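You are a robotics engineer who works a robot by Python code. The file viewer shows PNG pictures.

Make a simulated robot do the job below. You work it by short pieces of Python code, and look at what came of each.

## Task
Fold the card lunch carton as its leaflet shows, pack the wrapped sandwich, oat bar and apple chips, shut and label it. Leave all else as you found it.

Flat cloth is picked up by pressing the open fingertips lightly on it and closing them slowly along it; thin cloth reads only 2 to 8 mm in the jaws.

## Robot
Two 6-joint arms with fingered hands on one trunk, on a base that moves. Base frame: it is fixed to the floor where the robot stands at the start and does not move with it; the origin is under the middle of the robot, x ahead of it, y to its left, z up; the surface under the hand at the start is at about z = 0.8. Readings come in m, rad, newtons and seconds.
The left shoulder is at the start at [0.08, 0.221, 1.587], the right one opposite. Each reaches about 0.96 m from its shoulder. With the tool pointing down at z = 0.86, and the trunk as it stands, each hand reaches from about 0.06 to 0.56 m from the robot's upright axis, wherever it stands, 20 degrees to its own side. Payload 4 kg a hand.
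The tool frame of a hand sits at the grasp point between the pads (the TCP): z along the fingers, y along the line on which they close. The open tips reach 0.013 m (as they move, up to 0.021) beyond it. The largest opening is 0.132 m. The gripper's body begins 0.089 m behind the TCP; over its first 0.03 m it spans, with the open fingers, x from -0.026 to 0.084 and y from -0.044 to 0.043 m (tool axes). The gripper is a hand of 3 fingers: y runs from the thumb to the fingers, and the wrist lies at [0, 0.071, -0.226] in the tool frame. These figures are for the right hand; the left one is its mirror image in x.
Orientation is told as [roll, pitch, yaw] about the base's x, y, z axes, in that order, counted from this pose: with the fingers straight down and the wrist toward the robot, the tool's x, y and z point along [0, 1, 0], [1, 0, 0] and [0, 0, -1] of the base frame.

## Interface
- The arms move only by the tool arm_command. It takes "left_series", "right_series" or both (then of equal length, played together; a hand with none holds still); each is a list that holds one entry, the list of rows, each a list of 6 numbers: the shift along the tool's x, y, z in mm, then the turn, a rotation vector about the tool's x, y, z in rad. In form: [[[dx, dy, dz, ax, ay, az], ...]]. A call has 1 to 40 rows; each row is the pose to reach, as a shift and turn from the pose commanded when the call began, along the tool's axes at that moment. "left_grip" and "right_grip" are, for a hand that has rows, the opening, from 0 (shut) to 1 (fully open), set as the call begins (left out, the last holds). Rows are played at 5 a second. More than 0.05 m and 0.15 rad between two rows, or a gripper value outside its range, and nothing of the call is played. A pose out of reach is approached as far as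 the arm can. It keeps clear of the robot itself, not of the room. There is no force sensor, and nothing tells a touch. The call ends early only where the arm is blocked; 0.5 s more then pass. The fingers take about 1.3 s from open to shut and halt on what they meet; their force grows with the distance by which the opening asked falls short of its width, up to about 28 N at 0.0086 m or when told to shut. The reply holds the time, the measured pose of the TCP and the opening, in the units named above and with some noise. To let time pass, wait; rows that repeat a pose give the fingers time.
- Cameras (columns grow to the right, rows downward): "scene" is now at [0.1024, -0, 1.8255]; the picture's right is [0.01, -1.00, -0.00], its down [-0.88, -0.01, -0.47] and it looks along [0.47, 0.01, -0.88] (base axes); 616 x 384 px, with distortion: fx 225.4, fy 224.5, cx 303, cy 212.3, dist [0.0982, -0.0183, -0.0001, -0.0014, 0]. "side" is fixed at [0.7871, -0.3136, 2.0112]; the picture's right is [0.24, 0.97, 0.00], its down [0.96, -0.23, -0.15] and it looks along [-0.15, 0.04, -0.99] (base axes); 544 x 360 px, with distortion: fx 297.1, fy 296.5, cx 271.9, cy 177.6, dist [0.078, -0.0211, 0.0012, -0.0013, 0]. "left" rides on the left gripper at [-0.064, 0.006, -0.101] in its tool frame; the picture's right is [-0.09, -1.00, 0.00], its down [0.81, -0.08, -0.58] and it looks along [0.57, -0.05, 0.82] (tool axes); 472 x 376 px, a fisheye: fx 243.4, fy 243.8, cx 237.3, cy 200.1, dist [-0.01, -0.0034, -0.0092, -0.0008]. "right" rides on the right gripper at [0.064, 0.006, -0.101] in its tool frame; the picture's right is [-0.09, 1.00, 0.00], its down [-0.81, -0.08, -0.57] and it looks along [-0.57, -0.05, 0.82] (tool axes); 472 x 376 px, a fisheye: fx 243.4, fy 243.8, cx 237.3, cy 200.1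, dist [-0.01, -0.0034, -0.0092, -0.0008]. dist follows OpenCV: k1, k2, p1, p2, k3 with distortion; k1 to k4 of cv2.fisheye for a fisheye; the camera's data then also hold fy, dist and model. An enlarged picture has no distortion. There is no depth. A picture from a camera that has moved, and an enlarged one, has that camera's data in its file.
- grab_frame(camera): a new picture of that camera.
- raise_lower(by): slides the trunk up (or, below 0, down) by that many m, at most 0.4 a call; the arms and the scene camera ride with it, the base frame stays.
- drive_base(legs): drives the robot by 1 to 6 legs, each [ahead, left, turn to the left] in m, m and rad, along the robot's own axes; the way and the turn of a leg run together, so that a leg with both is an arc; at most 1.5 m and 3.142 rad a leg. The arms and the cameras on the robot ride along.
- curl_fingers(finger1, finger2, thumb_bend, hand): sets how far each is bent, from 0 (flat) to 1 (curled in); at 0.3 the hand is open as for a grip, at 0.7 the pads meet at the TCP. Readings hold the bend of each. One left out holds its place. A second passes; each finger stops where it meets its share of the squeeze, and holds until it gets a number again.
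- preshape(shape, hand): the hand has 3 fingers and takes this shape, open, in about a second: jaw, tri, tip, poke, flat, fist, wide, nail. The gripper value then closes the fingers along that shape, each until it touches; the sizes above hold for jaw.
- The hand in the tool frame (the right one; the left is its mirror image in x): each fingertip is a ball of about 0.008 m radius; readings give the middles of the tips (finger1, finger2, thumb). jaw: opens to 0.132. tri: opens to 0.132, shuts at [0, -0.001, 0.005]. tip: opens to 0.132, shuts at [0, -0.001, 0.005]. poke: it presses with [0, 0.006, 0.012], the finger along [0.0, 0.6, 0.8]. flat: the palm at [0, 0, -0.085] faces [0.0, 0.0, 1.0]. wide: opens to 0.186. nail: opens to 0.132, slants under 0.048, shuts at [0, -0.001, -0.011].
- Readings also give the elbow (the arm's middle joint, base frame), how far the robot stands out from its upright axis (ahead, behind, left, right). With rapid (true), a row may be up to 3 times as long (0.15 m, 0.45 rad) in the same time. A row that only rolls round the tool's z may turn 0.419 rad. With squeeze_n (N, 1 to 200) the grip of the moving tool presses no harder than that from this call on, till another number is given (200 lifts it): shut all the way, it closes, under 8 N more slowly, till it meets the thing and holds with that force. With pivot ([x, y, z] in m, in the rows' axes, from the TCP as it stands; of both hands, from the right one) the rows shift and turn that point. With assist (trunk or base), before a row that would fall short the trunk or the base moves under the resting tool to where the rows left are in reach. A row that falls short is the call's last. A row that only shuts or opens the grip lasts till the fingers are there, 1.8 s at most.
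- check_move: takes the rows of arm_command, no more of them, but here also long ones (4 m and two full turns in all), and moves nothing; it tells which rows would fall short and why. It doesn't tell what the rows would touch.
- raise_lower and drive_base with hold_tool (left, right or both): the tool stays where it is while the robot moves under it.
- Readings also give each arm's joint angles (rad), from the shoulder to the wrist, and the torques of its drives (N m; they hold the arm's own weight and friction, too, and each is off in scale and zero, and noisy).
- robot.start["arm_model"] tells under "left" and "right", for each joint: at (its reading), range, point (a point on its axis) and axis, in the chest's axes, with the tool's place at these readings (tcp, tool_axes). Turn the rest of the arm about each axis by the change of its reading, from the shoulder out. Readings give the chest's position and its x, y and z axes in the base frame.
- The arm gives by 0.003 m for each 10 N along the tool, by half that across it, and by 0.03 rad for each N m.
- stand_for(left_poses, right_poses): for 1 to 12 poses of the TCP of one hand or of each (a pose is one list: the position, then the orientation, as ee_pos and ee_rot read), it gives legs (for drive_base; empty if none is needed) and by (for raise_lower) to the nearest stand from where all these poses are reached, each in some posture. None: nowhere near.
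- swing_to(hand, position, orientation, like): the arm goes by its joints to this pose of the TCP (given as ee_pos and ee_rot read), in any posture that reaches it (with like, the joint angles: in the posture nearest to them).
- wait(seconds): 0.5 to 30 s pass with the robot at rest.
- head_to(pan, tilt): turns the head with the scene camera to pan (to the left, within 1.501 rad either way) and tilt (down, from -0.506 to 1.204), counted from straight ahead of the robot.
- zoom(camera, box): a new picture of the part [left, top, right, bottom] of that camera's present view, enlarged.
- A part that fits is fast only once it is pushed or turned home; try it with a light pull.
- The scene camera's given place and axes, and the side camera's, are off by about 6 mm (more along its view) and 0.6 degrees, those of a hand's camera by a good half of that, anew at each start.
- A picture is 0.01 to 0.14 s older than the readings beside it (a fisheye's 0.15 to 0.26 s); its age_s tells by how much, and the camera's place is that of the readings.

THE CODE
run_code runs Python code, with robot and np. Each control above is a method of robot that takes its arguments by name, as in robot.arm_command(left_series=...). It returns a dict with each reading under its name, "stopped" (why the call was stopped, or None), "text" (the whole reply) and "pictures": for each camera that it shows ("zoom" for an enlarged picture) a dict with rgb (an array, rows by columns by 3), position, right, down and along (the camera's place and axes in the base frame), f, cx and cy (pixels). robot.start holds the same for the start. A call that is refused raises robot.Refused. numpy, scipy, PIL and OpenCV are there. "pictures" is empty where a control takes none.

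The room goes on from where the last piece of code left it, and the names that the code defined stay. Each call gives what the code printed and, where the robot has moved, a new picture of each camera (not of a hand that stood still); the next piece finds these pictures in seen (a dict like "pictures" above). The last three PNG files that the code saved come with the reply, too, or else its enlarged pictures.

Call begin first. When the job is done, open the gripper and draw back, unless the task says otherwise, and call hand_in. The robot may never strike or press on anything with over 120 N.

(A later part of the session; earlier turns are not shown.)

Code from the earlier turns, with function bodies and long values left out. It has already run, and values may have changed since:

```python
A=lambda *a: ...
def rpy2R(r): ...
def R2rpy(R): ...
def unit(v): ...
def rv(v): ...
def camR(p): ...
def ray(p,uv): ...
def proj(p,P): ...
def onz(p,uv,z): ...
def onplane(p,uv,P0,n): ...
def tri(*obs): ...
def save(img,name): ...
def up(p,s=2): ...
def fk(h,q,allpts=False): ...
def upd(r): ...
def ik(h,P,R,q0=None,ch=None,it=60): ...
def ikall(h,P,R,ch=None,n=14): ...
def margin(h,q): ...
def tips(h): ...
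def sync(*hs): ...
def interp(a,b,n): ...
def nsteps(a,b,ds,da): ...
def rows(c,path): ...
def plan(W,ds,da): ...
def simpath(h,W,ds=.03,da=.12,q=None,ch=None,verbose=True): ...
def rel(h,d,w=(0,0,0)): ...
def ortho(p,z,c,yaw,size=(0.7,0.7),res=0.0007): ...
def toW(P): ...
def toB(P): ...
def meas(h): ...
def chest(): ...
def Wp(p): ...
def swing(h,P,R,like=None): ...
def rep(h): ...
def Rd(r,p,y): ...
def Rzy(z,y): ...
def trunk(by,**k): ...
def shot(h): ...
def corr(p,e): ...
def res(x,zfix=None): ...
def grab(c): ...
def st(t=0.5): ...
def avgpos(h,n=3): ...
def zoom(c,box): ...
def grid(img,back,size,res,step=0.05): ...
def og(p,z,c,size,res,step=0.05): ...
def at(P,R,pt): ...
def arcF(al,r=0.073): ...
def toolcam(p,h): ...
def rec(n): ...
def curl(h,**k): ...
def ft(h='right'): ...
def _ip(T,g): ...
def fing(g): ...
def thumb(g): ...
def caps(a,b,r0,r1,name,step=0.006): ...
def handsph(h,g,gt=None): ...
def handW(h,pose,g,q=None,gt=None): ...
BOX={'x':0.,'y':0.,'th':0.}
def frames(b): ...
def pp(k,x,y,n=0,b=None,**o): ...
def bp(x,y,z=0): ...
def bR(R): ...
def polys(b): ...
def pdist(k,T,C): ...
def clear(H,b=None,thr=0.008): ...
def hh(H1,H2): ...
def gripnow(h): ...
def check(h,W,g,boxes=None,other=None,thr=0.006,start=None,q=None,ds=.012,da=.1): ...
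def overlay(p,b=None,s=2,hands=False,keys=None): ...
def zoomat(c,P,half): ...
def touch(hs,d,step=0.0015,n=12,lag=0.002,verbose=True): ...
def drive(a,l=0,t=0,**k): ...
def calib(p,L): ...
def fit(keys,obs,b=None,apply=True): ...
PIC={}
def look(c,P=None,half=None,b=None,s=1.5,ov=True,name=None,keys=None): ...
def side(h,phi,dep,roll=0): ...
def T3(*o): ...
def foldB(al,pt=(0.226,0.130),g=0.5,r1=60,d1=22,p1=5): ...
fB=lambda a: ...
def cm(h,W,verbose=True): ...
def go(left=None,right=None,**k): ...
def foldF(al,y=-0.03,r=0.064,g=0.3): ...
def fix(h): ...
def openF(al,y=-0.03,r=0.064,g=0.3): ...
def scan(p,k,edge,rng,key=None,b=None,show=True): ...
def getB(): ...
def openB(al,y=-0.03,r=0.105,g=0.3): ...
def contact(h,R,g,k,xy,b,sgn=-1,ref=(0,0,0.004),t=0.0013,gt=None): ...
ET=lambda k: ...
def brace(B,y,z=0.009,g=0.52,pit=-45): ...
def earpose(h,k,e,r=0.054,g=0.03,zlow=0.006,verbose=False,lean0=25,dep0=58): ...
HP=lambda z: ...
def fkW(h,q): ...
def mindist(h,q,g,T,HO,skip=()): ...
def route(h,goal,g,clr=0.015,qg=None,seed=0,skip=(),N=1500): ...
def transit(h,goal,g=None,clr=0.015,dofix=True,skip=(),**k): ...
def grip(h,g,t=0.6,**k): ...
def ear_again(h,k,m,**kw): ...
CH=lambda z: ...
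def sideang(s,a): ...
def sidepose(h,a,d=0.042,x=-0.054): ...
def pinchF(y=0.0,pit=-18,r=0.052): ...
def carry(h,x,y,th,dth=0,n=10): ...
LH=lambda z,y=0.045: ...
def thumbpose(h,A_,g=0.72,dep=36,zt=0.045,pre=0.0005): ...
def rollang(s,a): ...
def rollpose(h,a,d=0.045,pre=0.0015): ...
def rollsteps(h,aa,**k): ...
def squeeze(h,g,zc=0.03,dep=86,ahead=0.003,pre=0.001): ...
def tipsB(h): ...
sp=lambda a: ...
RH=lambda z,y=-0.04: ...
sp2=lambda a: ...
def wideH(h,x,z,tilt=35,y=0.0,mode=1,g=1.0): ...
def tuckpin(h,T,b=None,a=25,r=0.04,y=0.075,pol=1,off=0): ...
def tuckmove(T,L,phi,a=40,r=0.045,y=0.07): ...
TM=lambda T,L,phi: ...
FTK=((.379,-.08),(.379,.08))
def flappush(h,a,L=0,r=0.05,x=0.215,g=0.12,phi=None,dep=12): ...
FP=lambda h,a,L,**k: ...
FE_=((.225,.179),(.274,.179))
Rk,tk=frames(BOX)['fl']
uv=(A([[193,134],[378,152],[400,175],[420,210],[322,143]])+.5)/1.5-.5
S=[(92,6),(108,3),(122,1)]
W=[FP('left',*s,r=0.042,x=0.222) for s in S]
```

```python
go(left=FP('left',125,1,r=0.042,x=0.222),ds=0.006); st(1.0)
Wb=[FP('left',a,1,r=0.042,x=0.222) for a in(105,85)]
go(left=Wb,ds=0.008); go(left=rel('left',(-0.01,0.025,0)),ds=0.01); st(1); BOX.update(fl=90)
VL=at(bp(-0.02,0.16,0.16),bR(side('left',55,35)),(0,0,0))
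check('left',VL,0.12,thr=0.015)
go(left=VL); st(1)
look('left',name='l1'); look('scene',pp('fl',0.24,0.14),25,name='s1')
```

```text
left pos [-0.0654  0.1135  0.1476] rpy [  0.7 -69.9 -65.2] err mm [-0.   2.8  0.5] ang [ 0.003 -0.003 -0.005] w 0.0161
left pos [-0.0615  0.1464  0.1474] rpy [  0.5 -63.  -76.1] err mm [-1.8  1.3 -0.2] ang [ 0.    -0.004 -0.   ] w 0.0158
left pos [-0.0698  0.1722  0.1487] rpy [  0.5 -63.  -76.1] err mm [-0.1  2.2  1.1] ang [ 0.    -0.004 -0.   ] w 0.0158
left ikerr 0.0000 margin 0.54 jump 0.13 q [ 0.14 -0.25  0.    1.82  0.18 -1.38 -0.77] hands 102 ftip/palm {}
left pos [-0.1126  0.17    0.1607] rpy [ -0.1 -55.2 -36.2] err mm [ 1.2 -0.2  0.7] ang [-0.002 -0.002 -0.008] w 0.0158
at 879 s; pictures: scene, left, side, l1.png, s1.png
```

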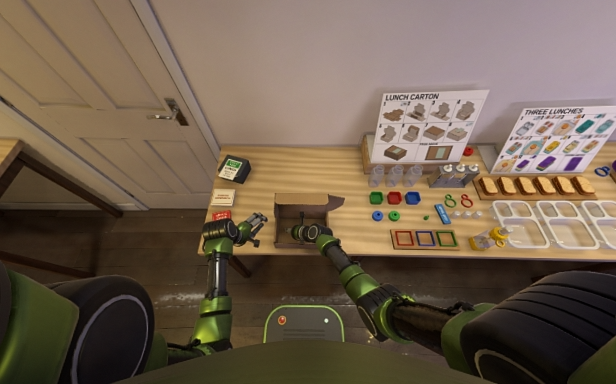

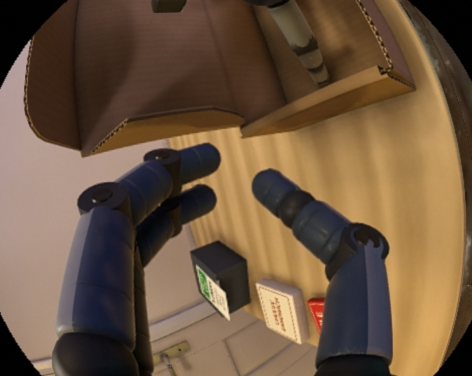

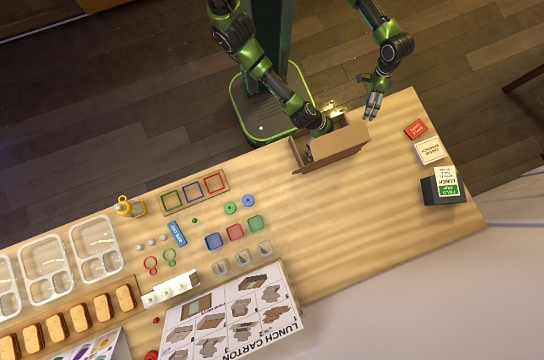

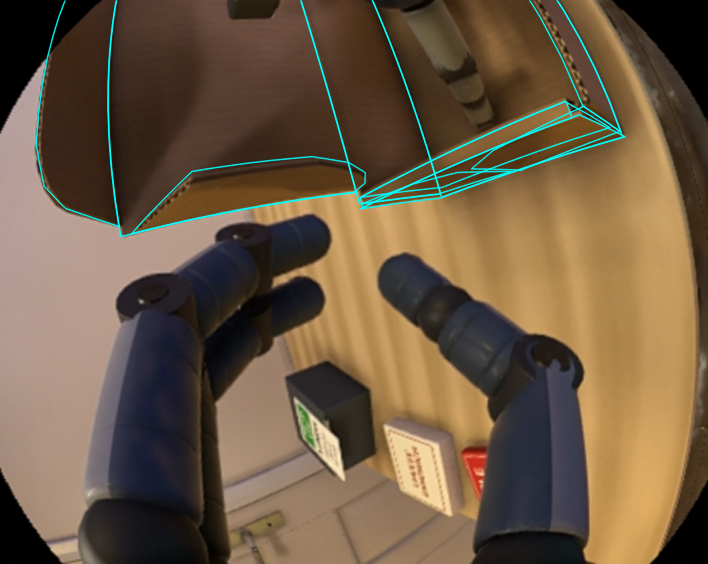

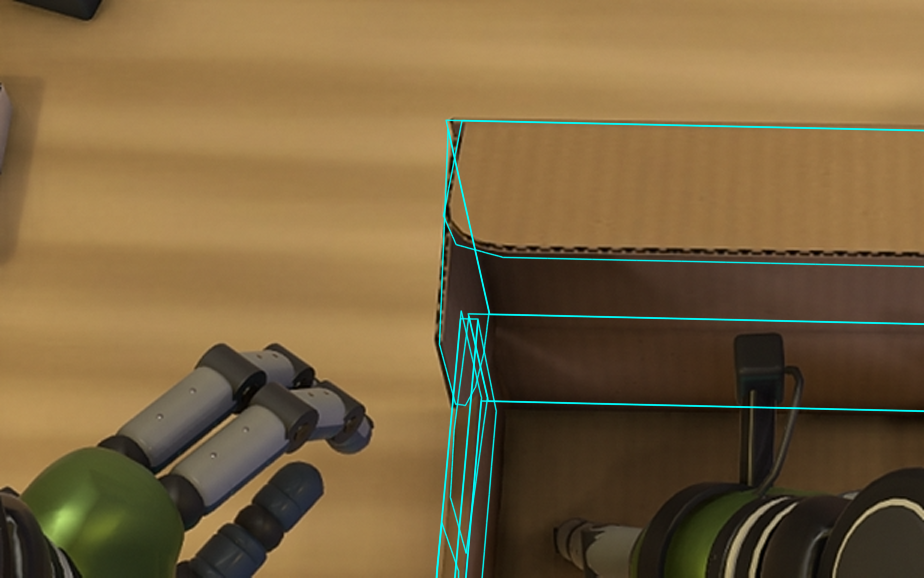

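```python
fit(['fl'],[(PIC['l1'],1.5,'fl',(.274,.179),(190,180)),(PIC['l1'],1.5,'fl',FE_,(300,162))])
Wf=[FP('left',a,1,r=0.046,x=0.222) for a in(75,90,110,122,131)]
check('left',Wf[:1],0.12)
go(left=Wf[0]); go(left=Wf[1:],ds=0.006); st(1.0)
go(left=[Wf[2],Wf[1],Wf[0]],ds=0.008); go(left=VL); st(1); BOX['fl']=92
look('left',pp('fl',0.23,0.14),90,name='l1')
```

```text
{'fl': 87.8761} res [-0.4 -0.5 -1.  -0.5]
left ikerr 0.0000 margin 0.54 jump 0.12 q [ 0.23  0.17  0.    1.28  0.37 -1.47 -1.63] hands 99 ftip/palm {}
left pos [-0.0579  0.1538  0.1475] rpy [ -0.1 -61.1 -78.7] err mm [ 0.2 -0.1 -0.3] ang [-0.002  0.001 -0.005] w 0.0158
left pos [-0.0683  0.1066  0.1479] rpy [  0.1 -70.1 -63. ] err mm [-0.4  2.5  0.9] ang [-0.001 -0.001 -0.002] w 0.0158
left pos [-0.0584  0.1533  0.1469] rpy [  0.1 -60.9 -78.4] err mm [-0.4 -0.6 -0.9] ang [ 0.002 -0.     0.003] w 0.0157
left pos [-0.1145  0.1722  0.1624] rpy [  0.1 -54.9 -36.1] err mm [-0.7  1.9  2.4] ang [ 0.002  0.001 -0.004] w 0.0157
at 890 s; pictures: scene, side, l1.png
```

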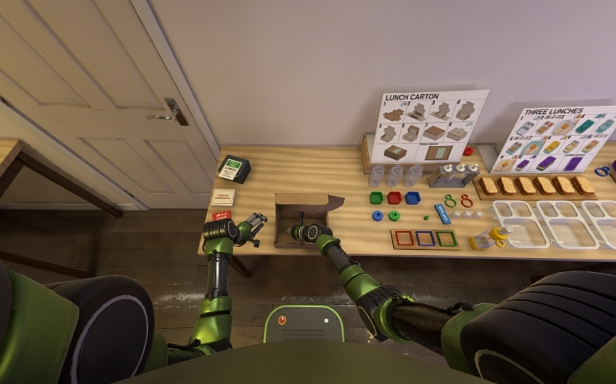

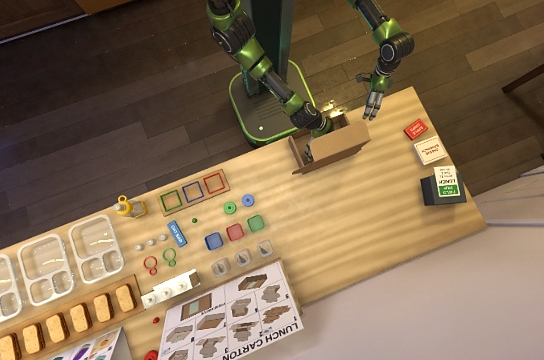

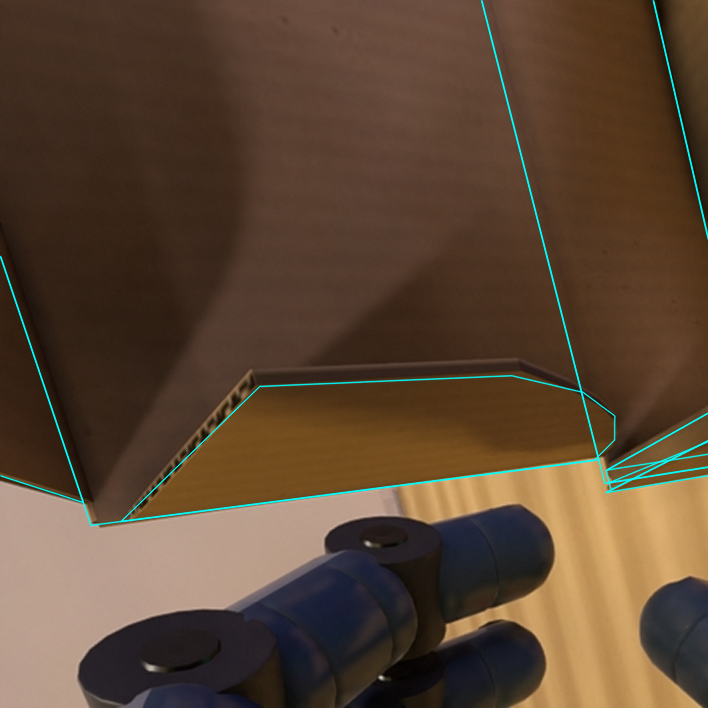

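```python
BOX.update(fl=93,B=89.5,L=1,T=66)
go(right=wideH('right',0.018,0.025,30),ds=0.006)
W=[wideH('right',-0.02,0.07,25),wideH('right',-0.05,0.115,25)]
check('right',W,1.0,thr=0.012)
go(right=W,ds=0.02); grip('right',0.12,1.0)
S=[(-12,2),(5,2),(30,10),(55,10),(78,7),(92,5),(108,3),(122,1),(130,1)]
WR=[FP('right',*s,r=0.046,x=0.218) for s in S]
preR=(WR[0][0]+A(0,-0.05,0.02),WR[0][1])
transit('right',preR,0.12)
transit('left',wideH('left',-0.05,0.115,25),0.12)
look('left',name='l1'); look('right',name='r1')
```

```text
right pos [-0.0809  0.01    0.0286] rpy [ 29.6  -2.1 -86.9] err mm [-0.6  0.2 -0.3] ang [ 0.003  0.005 -0.001] w 0.1313
right ikerr 0.0000 margin 0.91 jump 0.06 q [-0.54 -0.14  0.    1.66  0.54 -0.92  1.68] hands 79 tmid/ftip {}
right pos [-0.1485  0.0085  0.1189] rpy [ 24.8  -1.9 -86.6] err mm [-0.6 -2.3 -0.2] ang [ 0.001  0.003 -0.   ] w 0.1312
right pos [ 0.0118 -0.1935  0.166 ] rpy [  0.2 -54.9  85.4] err mm [-0.8 -1.6  0.3] ang [-0.002  0.002  0.005] w 0.016
  q [ 0.2   0.44  0.    1.01  0.26 -1.48 -1.73] 59 rows
left pos [-0.1484  0.0119  0.121 ] rpy [-24.9  -2.1  85.1] err mm [-0.5  1.2  1.9] ang [ 0.003 -0.     0.002] w 0.0157
  q [-0.45 -0.2   0.    1.72  0.58 -0.97  1.58] 30 rows
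at 919 s; pictures: scene, right, left, side, l1.png, r1.png
```

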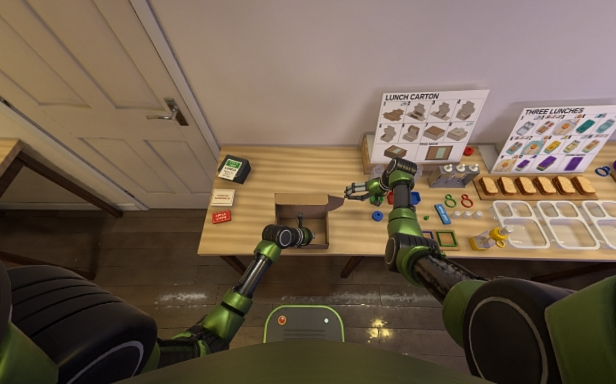

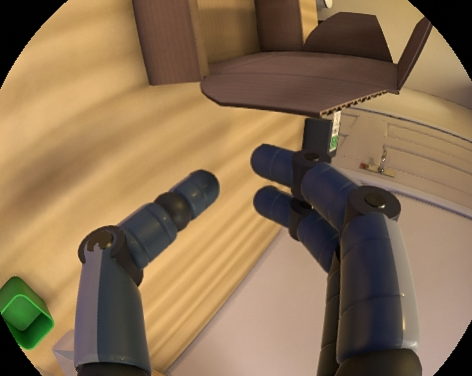

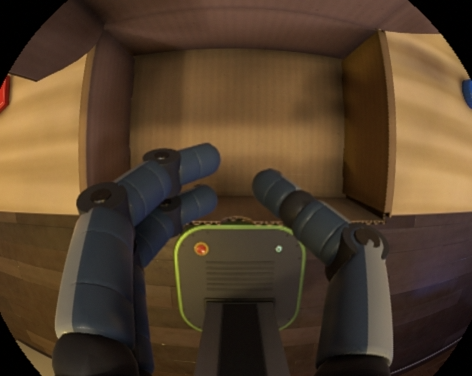

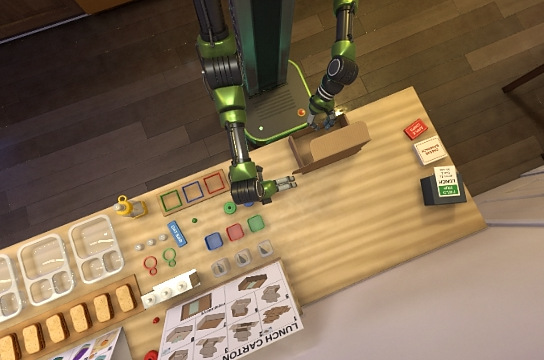

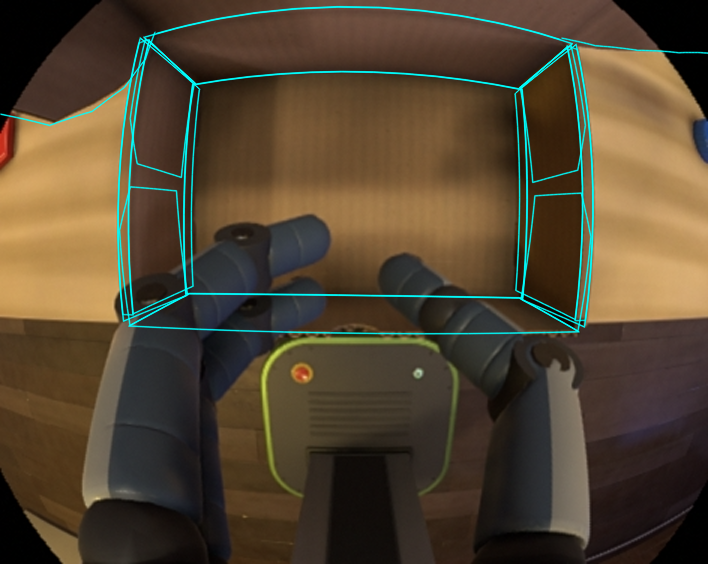

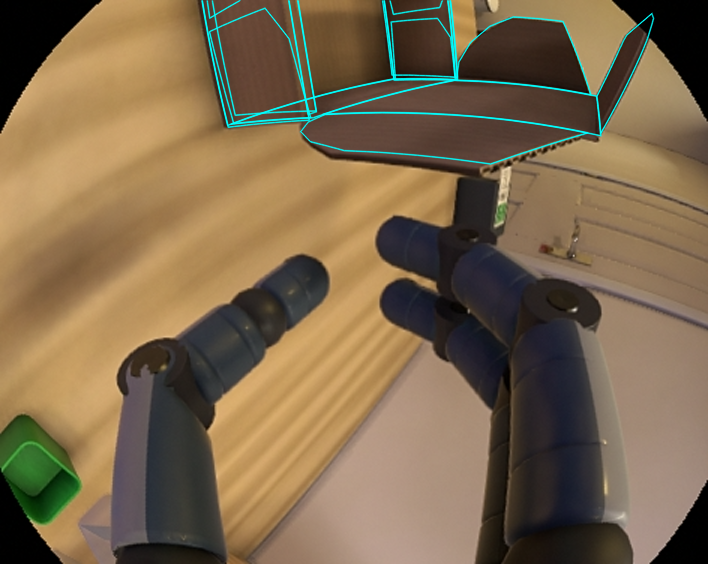

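```python
grip('left',1.0,1.0)
W=[wideH('left',-0.02,0.07,25),wideH('left',0.018,0.024,30)]
check('left',W,1.0,thr=0.012)
go(left=W,ds=0.02); fix('left')
go(left=wideH('left',0.018,0.009,30),ds=0.004); st(.5); print(tipsB('left'))
BOX['fr']=-2
q=check('right',[WR[0]],0.12)
check('right',WR[1:],0.12,boxes=[{'fr':s[0],'L':s[1]} for s in S[1:]],start=WR[0],q=q,thr=0.012)
go(right=WR[:5],ds=0.008); st(.5); BOX.update(fr=78,L=7)
look('right',name='r0')
go(right=WR[5:8],ds=0.006); st(.5); BOX.update(fr=122,L=1)
look('right',name='r1')
```

```text
left ikerr 0.0000 margin 0.91 jump 0.07 q [-0.38  0.03  0.    1.17  0.82 -0.7   1.17] hands 175 cam/ftip {'ftip-base': '11@1', 'ttip-base': '11@1'}
left pos [-0.079   0.0128  0.0282] rpy [-29.5  -2.5  85.4] err mm [1.2 3.  0.3] ang [0.005 0.008 0.004] w 0.1306
left pos [-0.0813  0.0097  0.0275] rpy [-30.   -2.1  85.4] err mm [-1.1 -0.1 -0.4] ang [-0.003 -0.001  0.003] w 0.1306
left pos [-0.0806  0.0073  0.0136] rpy [-30.2  -2.   85.4] err mm [-0.3 -2.5  0.7] ang [-0.006 -0.004  0.003] w 0.1307
[[0.0321, 0.0701, 0.0178], [0.0128, 0.0736, 0.0065], [0.0127, -0.0774, 0.0073]]
right ikerr 0.0000 margin 0.55 jump 0.04 q [ 0.11  0.44  0.    0.93  0.27 -1.39 -1.66] hands 129 ftip/cam {}
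right ikerr 0.0000 margin 0.55 jump 0.06 q [ 0.06 -0.02  0.    1.42  0.51 -1.21 -1.28] hands 54 ftip/cam {'fprox-fr': '2@0', 'fmid-fr': '0@0', 'ftip-fr': '0@2'}
right pos [-0.0702 -0.1334  0.1417] rpy [  0.1 -61.5  76.1] err mm [-1.4 -1.3  2.3] ang [-0.001  0.001  0.001] w 0.0156
right pos [-0.0704 -0.0927  0.1474] rpy [  0.6 -69.7  63.4] err mm [ 0.  -1.4  4. ] ang [-0.003  0.006  0.009] w 0.0149
at 935 s; pictures: scene, right, left, side, r0.png, r1.png
```

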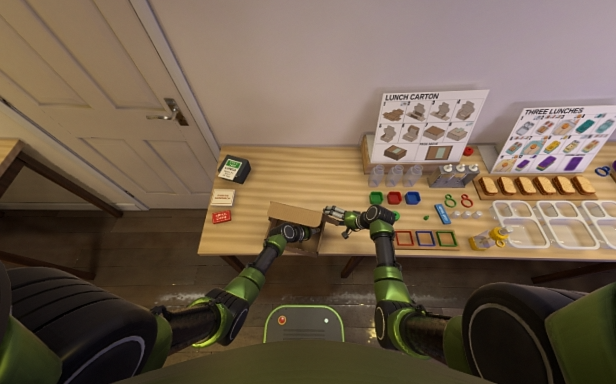

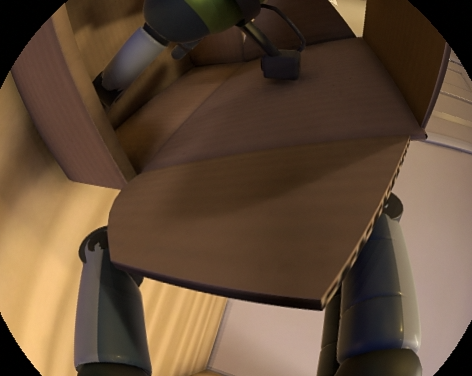

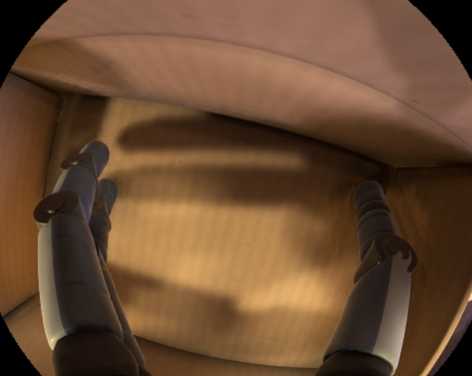

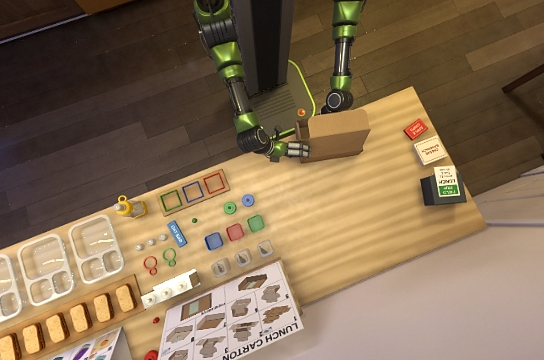

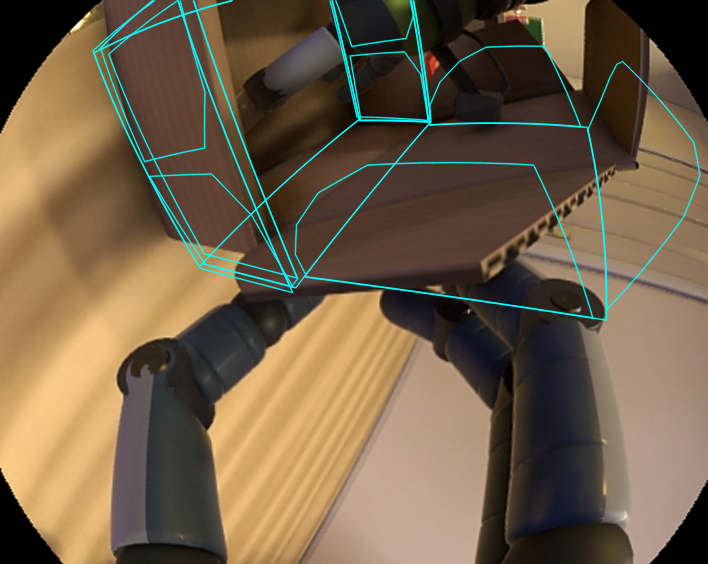

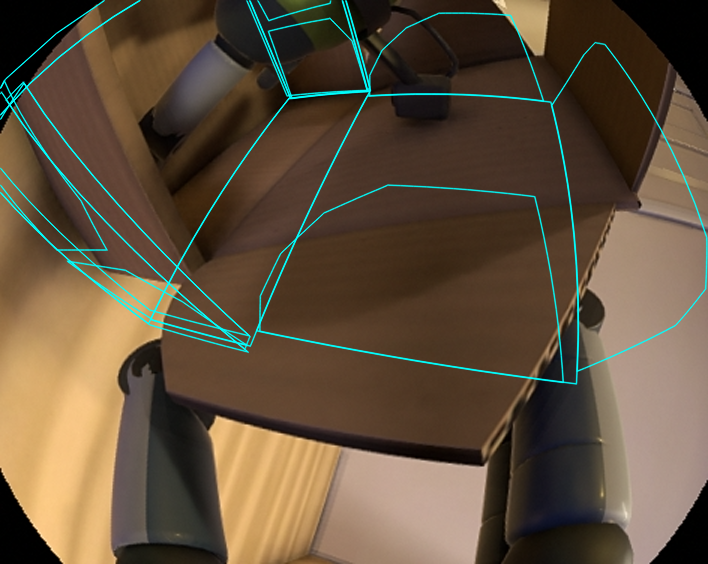

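```python
go(right=[rel('right',(0.03,-0.02,0)),rel('right',(0.075,-0.06,0.0)),preR],ds=0.01); st(1)
BOX.update(fr=10,L=5,th=-12,x=-0.11,y=0.025)
look('left',name='l1'); look('right',name='r1'); look('side',bp(0.04,0.0,0.1),50,name='s1')
```

```text
right pos [ 0.0119 -0.1909  0.1673] rpy [  0.1 -55.1  85.2] err mm [-0.7  0.9  1.6] ang [0.002 0.    0.001] w 0.0163
at 940 s; pictures: scene, right, side, l1.png, r1.png, s1.png
```

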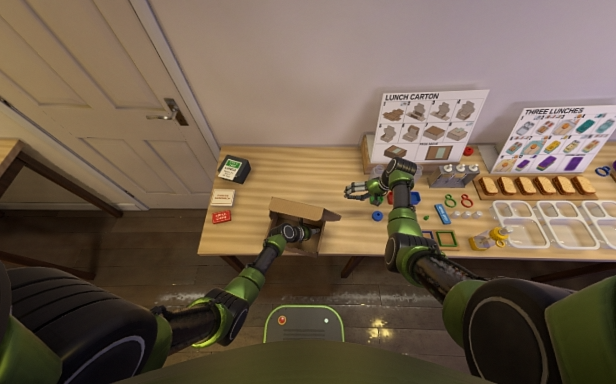

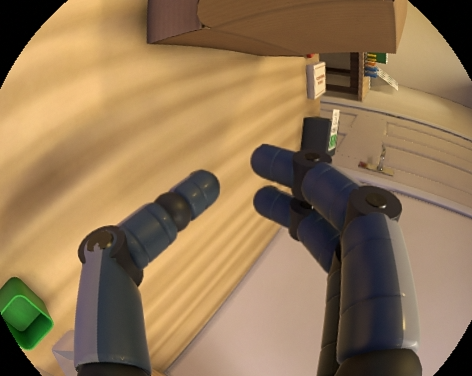

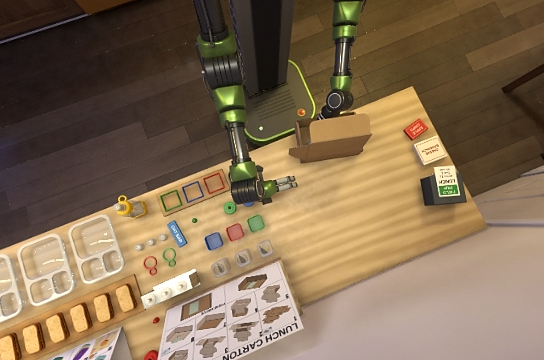

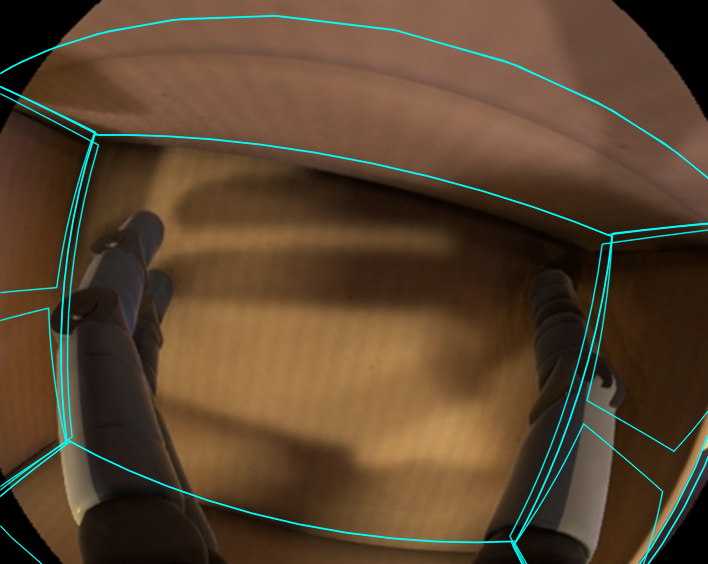

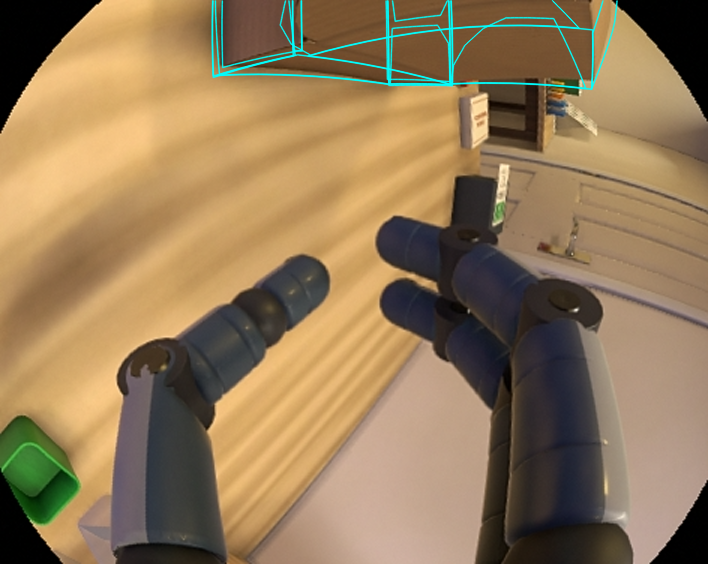

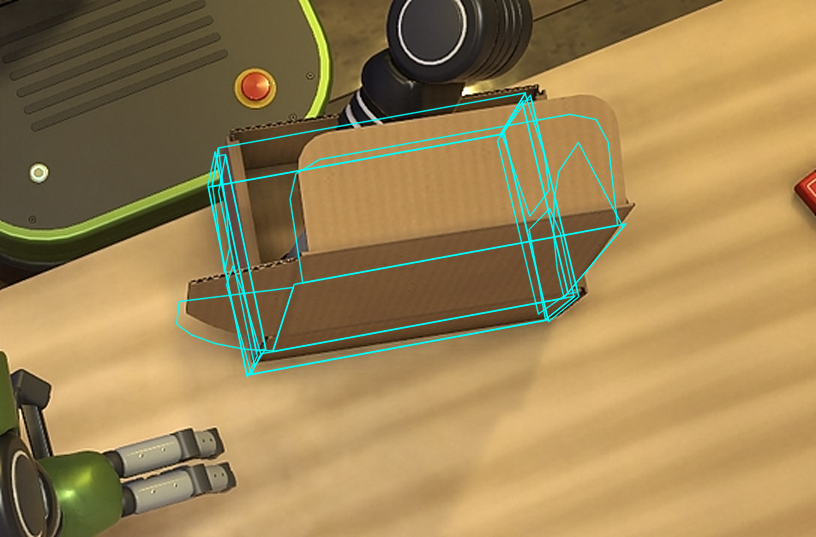

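```python
BF=((.0765,-.1),(.0765,.1)); LH_=((.156,-.1),(.156,.1))
fit(['x','y','th','B','L','fr','F'],[(PIC['s1'],1.5,'F',(-.155,-.116),(230,133)),(PIC['s1'],1.5,'F',(-.155,.116),(540,90)),(PIC['s1'],1.5,'fr',(.274,-.179),(188,283)),(PIC['s1'],1.5,'L',(.305,.1075),(634,206)),(PIC['s1'],1.5,'L',(.305,-.1075),(298,256)),
 (PIC['l1'],1.5,'B',LH_,(230,52)),(PIC['l1'],1.5,'B',LH_,(430,85)),(PIC['l1'],1.5,'base',BF,(200,148)),(PIC['l1'],1.5,'base',BF,(480,212)),(PIC['r1'],1.5,'base',(.0765,-.119),(222,66))])
save(overlay(PIC['l1'],s=1.5),'l1.png');save(overlay(PIC['s1'],s=1.5),'s1.png'); look('right',bp(0.0765,-0.11,0.06),55,ov=False,name='r2')
print(tipsB('left'))
```

```text
{'x': -0.113, 'y': 0.0353, 'th': -13.6952, 'B': 92.2539, 'L': 4.1307, 'fr': 4.0989, 'F': 87.3707} res [ 1.4  0.7 -0.3 -1.2  0.5  0.5 -0.4 -1.2 -0.1 -0.4 -0.3 -0.1  0.7  1.3  0.1 -0.   0.1  0.6  1.5 -2.2 -0.4 -0.2]
[[0.0394, 0.0555, 0.0196], [0.0196, 0.0526, 0.008], [0.0523, -0.0924, 0.0092]]
at 940 s; pictures: l1.png, s1.png, r2.png
```

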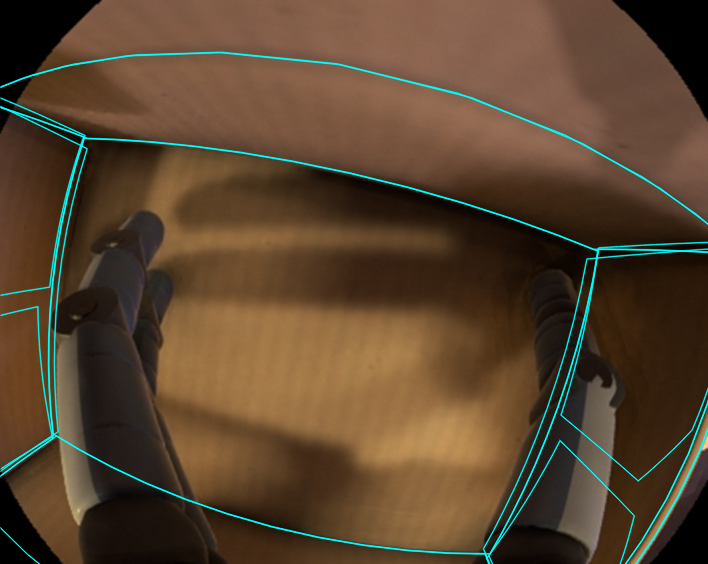

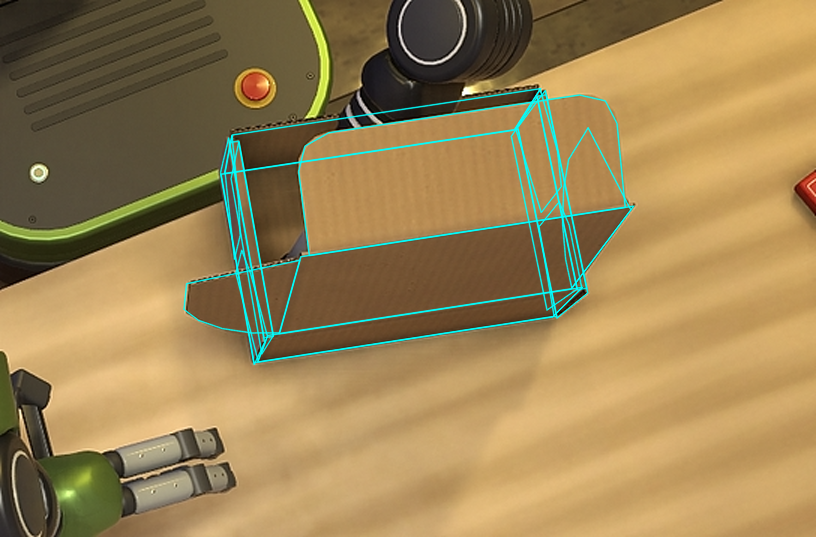

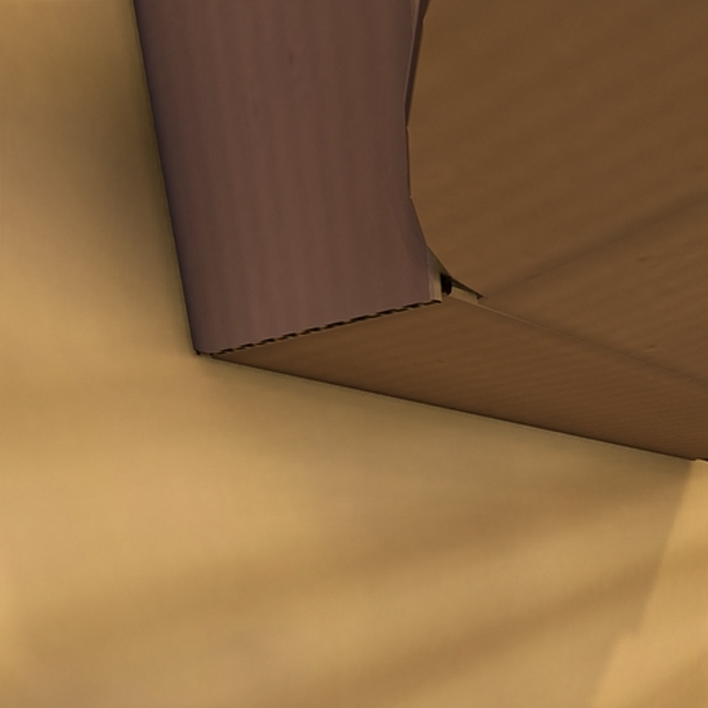

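```python
go(left=rel('left',(-0.008,0.006,0.018)),ds=0.006)
W=[wideH('left',0.02,0.032,32,mode=-1),wideH('left',0.05,0.026,34,mode=-1)]
check('left',W,1.0,thr=0.008)
go(left=W,ds=0.01,da=0.05); fix('left')
go(left=wideH('left',0.0635,0.026,34,mode=-1),ds=0.005); st(.5)
carry('left',-0.096,0.025,0.0); st(.5)
go(left=[wideH('left',0.04,0.03,32,mode=-1),wideH('left',0.018,0.024,30)],ds=0.01); fix('left')
go(left=wideH('left',0.018,0.004,30),ds=0.004); st(.7); rep('left'); print(tipsB('left'))
look('left',name='l1'); look('right',name='r1'); look('side',bp(0.04,0.0,0.1),50,name='s1')
```

```text
left pos [-0.0887  0.015   0.03  ] rpy [-30.1  -2.2  85.2] err mm [-0.4 -0.8 -0.9] ang [-0.002 -0.004 -0.   ] w 0.132
left ikerr 0.0000 margin 1.08 jump 0.14 q [-0.26  0.04  0.    1.12  1.05 -0.8   0.83] hands 190 tprox/ftip {'ftip-base': '6@1', 'cam-L': '-0@1', 'ftip-table': '8@1'}
left pos [-0.0678  0.0227  0.0303] rpy [-34.1   2.6  79.9] err mm [-1.  -1.4  0.6] ang [-0.001 -0.004 -0.004] w 0.132
left pos [-0.0659  0.0239  0.0305] rpy [-33.9   3.1  79.9] err mm [ 1.  -0.2  0.8] ang [-0.009  0.002 -0.003] w 0.132
left pos [-0.0547  0.0194  0.0282] rpy [-33.9   3.1  79.9] err mm [-0.9 -1.5 -1.5] ang [-0.009  0.002 -0.003] w 0.132
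left pos [-0.0341  0.0236  0.0301] rpy [-33.9   3.   93.8] err mm [ 1.  -1.4  0.4] ang [-0.007 -0.001 -0.   ] w 0.1313
left pos [-0.0807  0.0246  0.0279] rpy [-30.   -1.9  86.2] err mm [-0.4 -0.4  0. ] ang [-0.006 -0.001  0.003] w 0.1313
left pos [-0.0783  0.0239  0.0271] rpy [-29.9  -2.4  85.7] err mm [ 1.9 -1.1 -0.8] ang [ 0.002  0.    -0.005] w 0.1313
left pos [-0.079   0.0237  0.0146] rpy [-30.3  -2.3  85.6] err mm [ 1.3 -1.3  6.7] ang [-0.001 -0.006 -0.007] w 0.1313
left pos [-0.0785  0.0242  0.0145] rpy [-30.2  -2.2  85.6] err mm [ 1.7 -0.8  6.6] ang [-0.002 -0.005 -0.007] w 0.1315
[[0.035, 0.0716, 0.0185], [0.016, 0.0754, 0.0073], [0.0137, -0.0763, 0.0083]]
at 955 s; pictures: scene, left, side, l1.png, r1.png, s1.png
```

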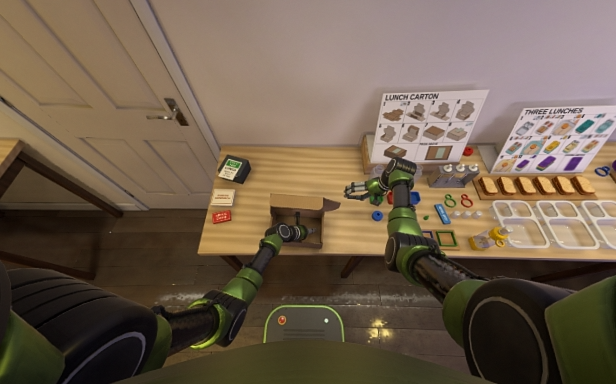

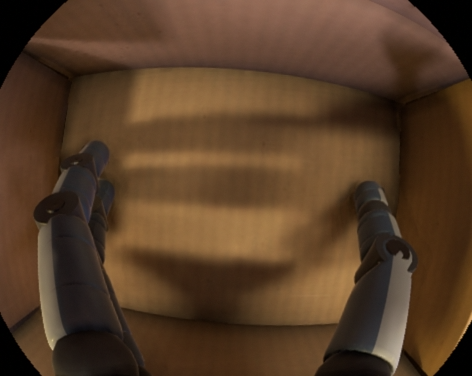

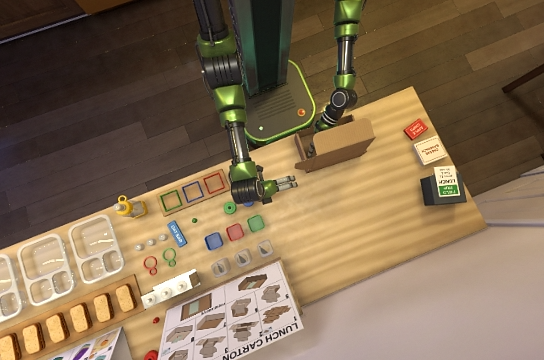

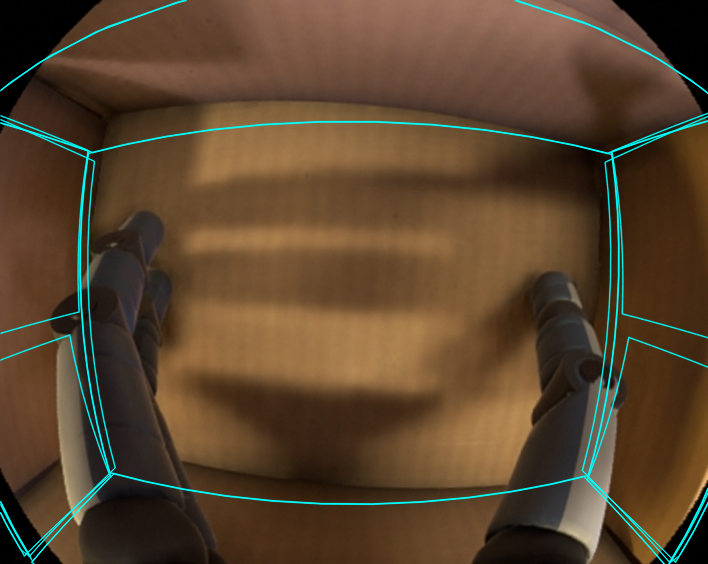

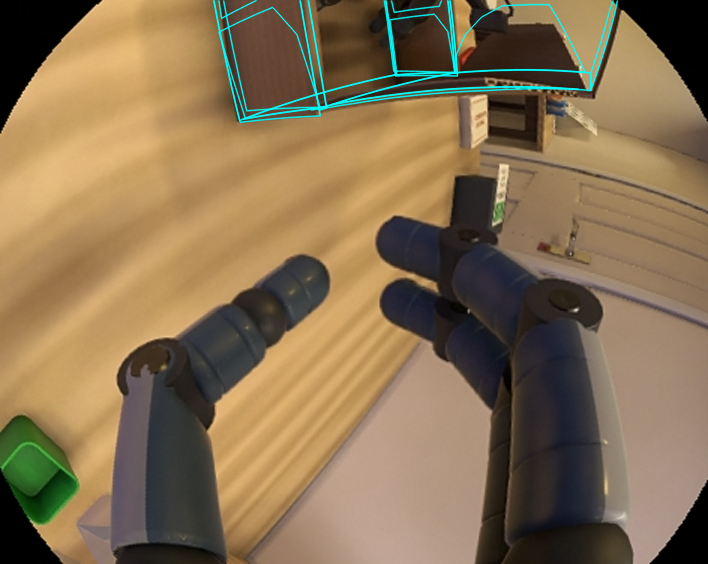

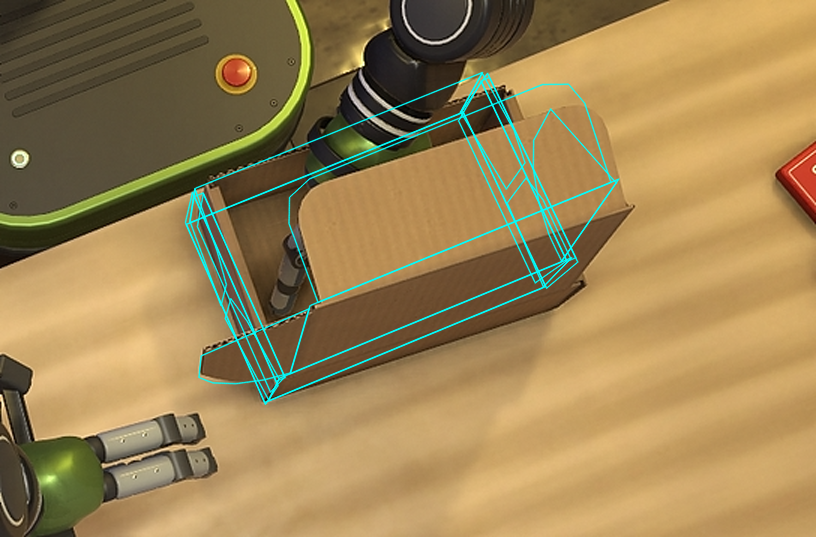

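```python
FF=((-.0765,-.1),(-.0765,.1))
fit(['x','y','th','B','L','fr','F'],[(PIC['s1'],1.5,'F',(-.155,-.116),(209,177)),(PIC['s1'],1.5,'F',(-.155,.116),(508,89)),(PIC['s1'],1.5,'fr',(.274,-.179),(203,353)),(PIC['s1'],1.5,'L',(.305,.1075),(634,206)),(PIC['s1'],1.5,'L',(.305,-.1075),(313,304)),
 (PIC['l1'],1.5,'base',BF,(200,100)),(PIC['l1'],1.5,'base',BF,(480,122)),(PIC['l1'],1.5,'base',FF,(300,479)),(PIC['l1'],1.5,'base',FF,(480,487)),(PIC['l1'],1.5,'B',LH_,(100,25)),(PIC['r1'],1.5,'base',(.0765,-.119),(244,118)),(PIC['r1'],1.5,'L',(.305,-.1075),(595,96))])
save(overlay(PIC['l1'],s=1.5),'l1.png')
S=[(-12,2),(5,2),(30,7),(55,7),(78,5),(92,3),(108,1),(122,-1),(131,-1)]
WR=[FP('right',*s,r=0.05,x=0.215) for s in S]
q=check('right',[WR[0]],0.12)
check('right',WR[1:],0.12,boxes=[{'fr':s[0],'L':s[1]} for s in S[1:]],start=WR[0],q=q,thr=0.012)
go(right=WR[:3],ds=0.008); st(.5); BOX.update(fr=30,L=7)
look('right',name='r0'); look('side',bp(0.04,0.0,0.1),50,name='s1')
```

```text
{'x': -0.0862, 'y': 0.0319, 'th': -4.9219, 'B': 99.8732, 'L': -7.9885, 'fr': -0.8992, 'F': 85.7337} res [ 1.5  1.3 -0.1 -1.3  0.9  0.7  0.   0.2  0.  -0.1 -0.   0.   1.4 -0.  -0.2  0.2  1.8 -1.7 -0.9  0.5 -0.3 -2.5 -2.  -1.1  0.2 -2.6]
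right ikerr 0.0000 margin 0.54 jump 0.03 q [ 0.1   0.28  0.    1.17  0.26 -1.44 -1.55] hands 119 ftip/cam {'fmid-fr': '-8@0', 'ftip-fr': '-6@0', 'fprox-fr': '-5@0', 'ttip-fr': '3@0'}
right ikerr 0.0000 margin 0.56 jump 0.07 q [-0.02 -0.1   0.    1.46  0.48 -1.1  -1.15] hands 39 ftip/palm {'fmid-fr': '4@0', 'ftip-fr': '0@2', 'fprox-fr': '9@0', 'ttip-fr': '7@0'}
right pos [-0.0604 -0.1357  0.1392] rpy [  0.1 -56.4  79. ] err mm [ 1.5 -0.5  3.3] ang [-0.001  0.001 -0.001] w 0.0163
at 959 s; pictures: scene, right, side, l1.png, r0.png, s1.png
```

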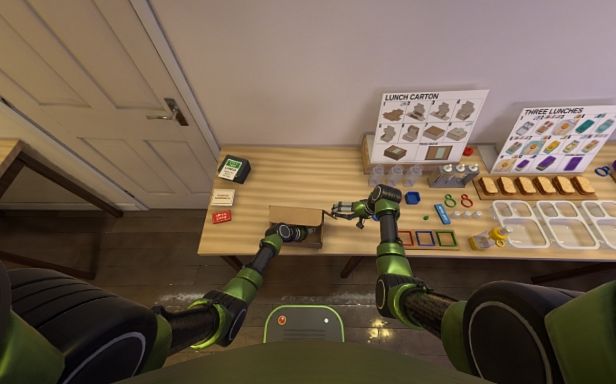

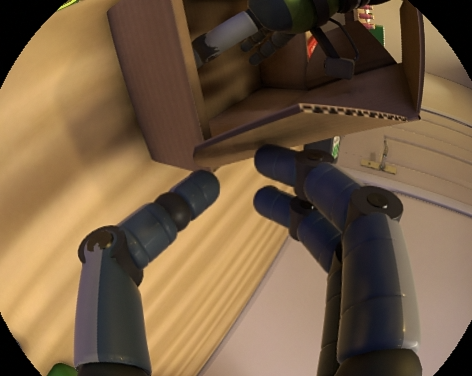

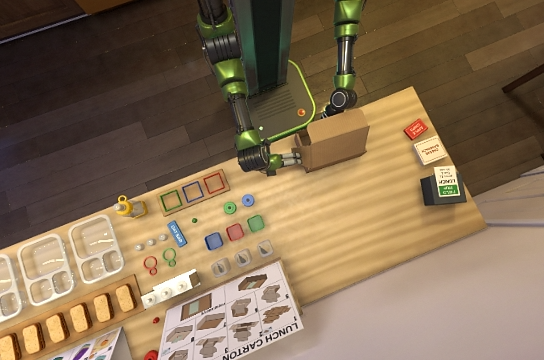

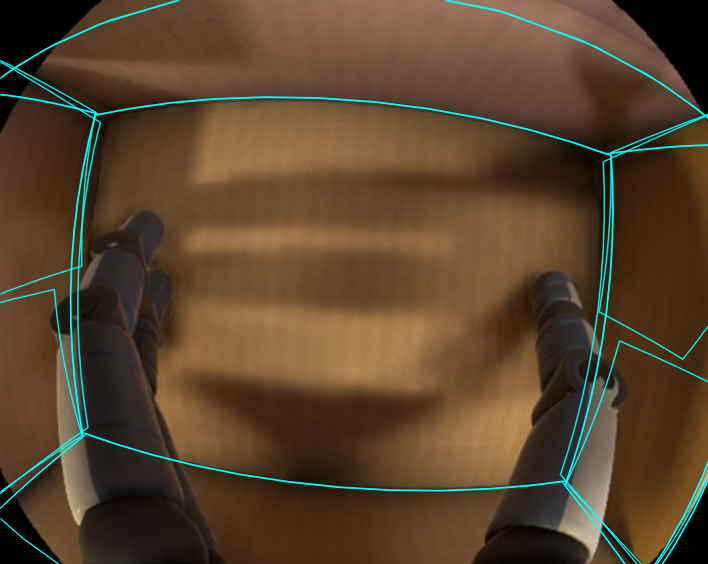

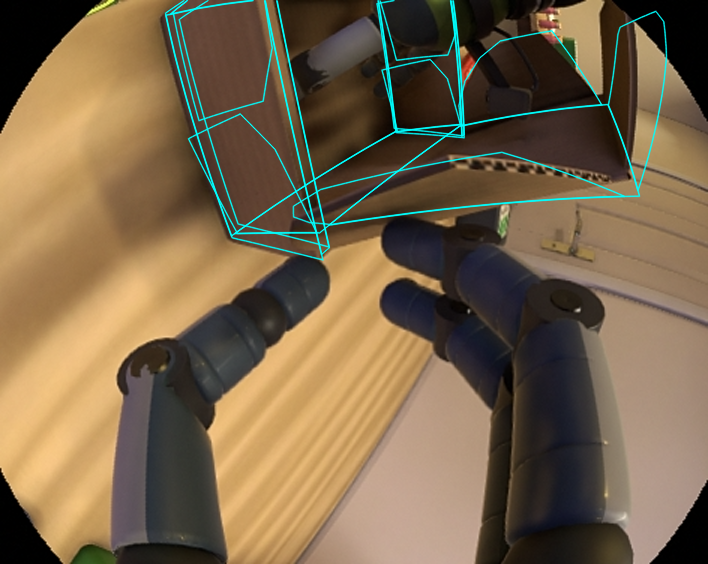

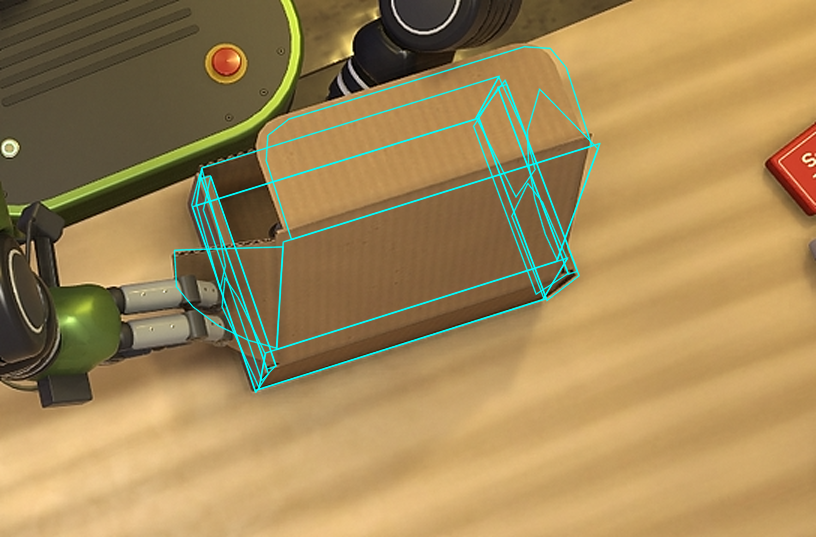

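```python
BOX.update(B=91,L=20)
FER=((.225,-.179),(.274,-.179))
fit(['L','fr','y','x'],[(PIC['s1'],1.5,'fr',(.274,-.179),(176,254)),(PIC['s1'],1.5,'L',(.305,.1075),(591,135)),(PIC['s1'],1.5,'L',(.305,-.1075),(279,235)),(PIC['r0'],1.5,'fr',(.274,-.179),(452,160)),(PIC['r0'],1.5,'L',(.305,-.1075),(628,178)),(PIC['r0'],1.5,'base',(.0765,-.119),(229,237)),(PIC['r0'],1.5,'base',(-.0765,-.119),(163,15))])
Rk,tk=frames(BOX)['fr']; print(((tips('right')-tk)@Rk).round(4))
print(clear(handW('right',meas('right'),0.12)),clear(handW('left',meas('left'),1.0)))
look('right',name='r0'); look('right',bp(0.07,-0.115,0.08),35,ov=False,name='r2')
```

```text
{'L': 23.6121, 'fr': 28.3844, 'y': 0.0315, 'x': -0.0859} res [-0.6 -2.9 -0.3  1.8  0.2 -0.2 -0.2 -0.7 -0.1 -1.2  1.   1.2 -0.7  0.3 -0.4  0.   1.1  0.6  0.8  0.9  0.4]
[[ 0.2386 -0.151  -0.0099]
 [ 0.2273 -0.1437 -0.029 ]
 [ 0.21   -0.1704 -0.0173]]
{'ftip-fr': np.float64(-0.00024626312405801824), 'ttip-fr': np.float64(0.007391922180592912)} {'ftip-base': np.float64(-0.0017894155621986183), 'ttip-base': np.float64(-0.0008537137519785331), 'cam-L': np.float64(0.007855745867706428), 'neck-T': np.float64(0.004028734902511947), 'wrist-T': np.float64(-0.012880355811993323), 'ftip-table': np.float64(0.00021058443780138172), 'ttip-table': np.float64(0.0011462862480214678)}
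at 959 s; pictures: r0.png, r2.png
```

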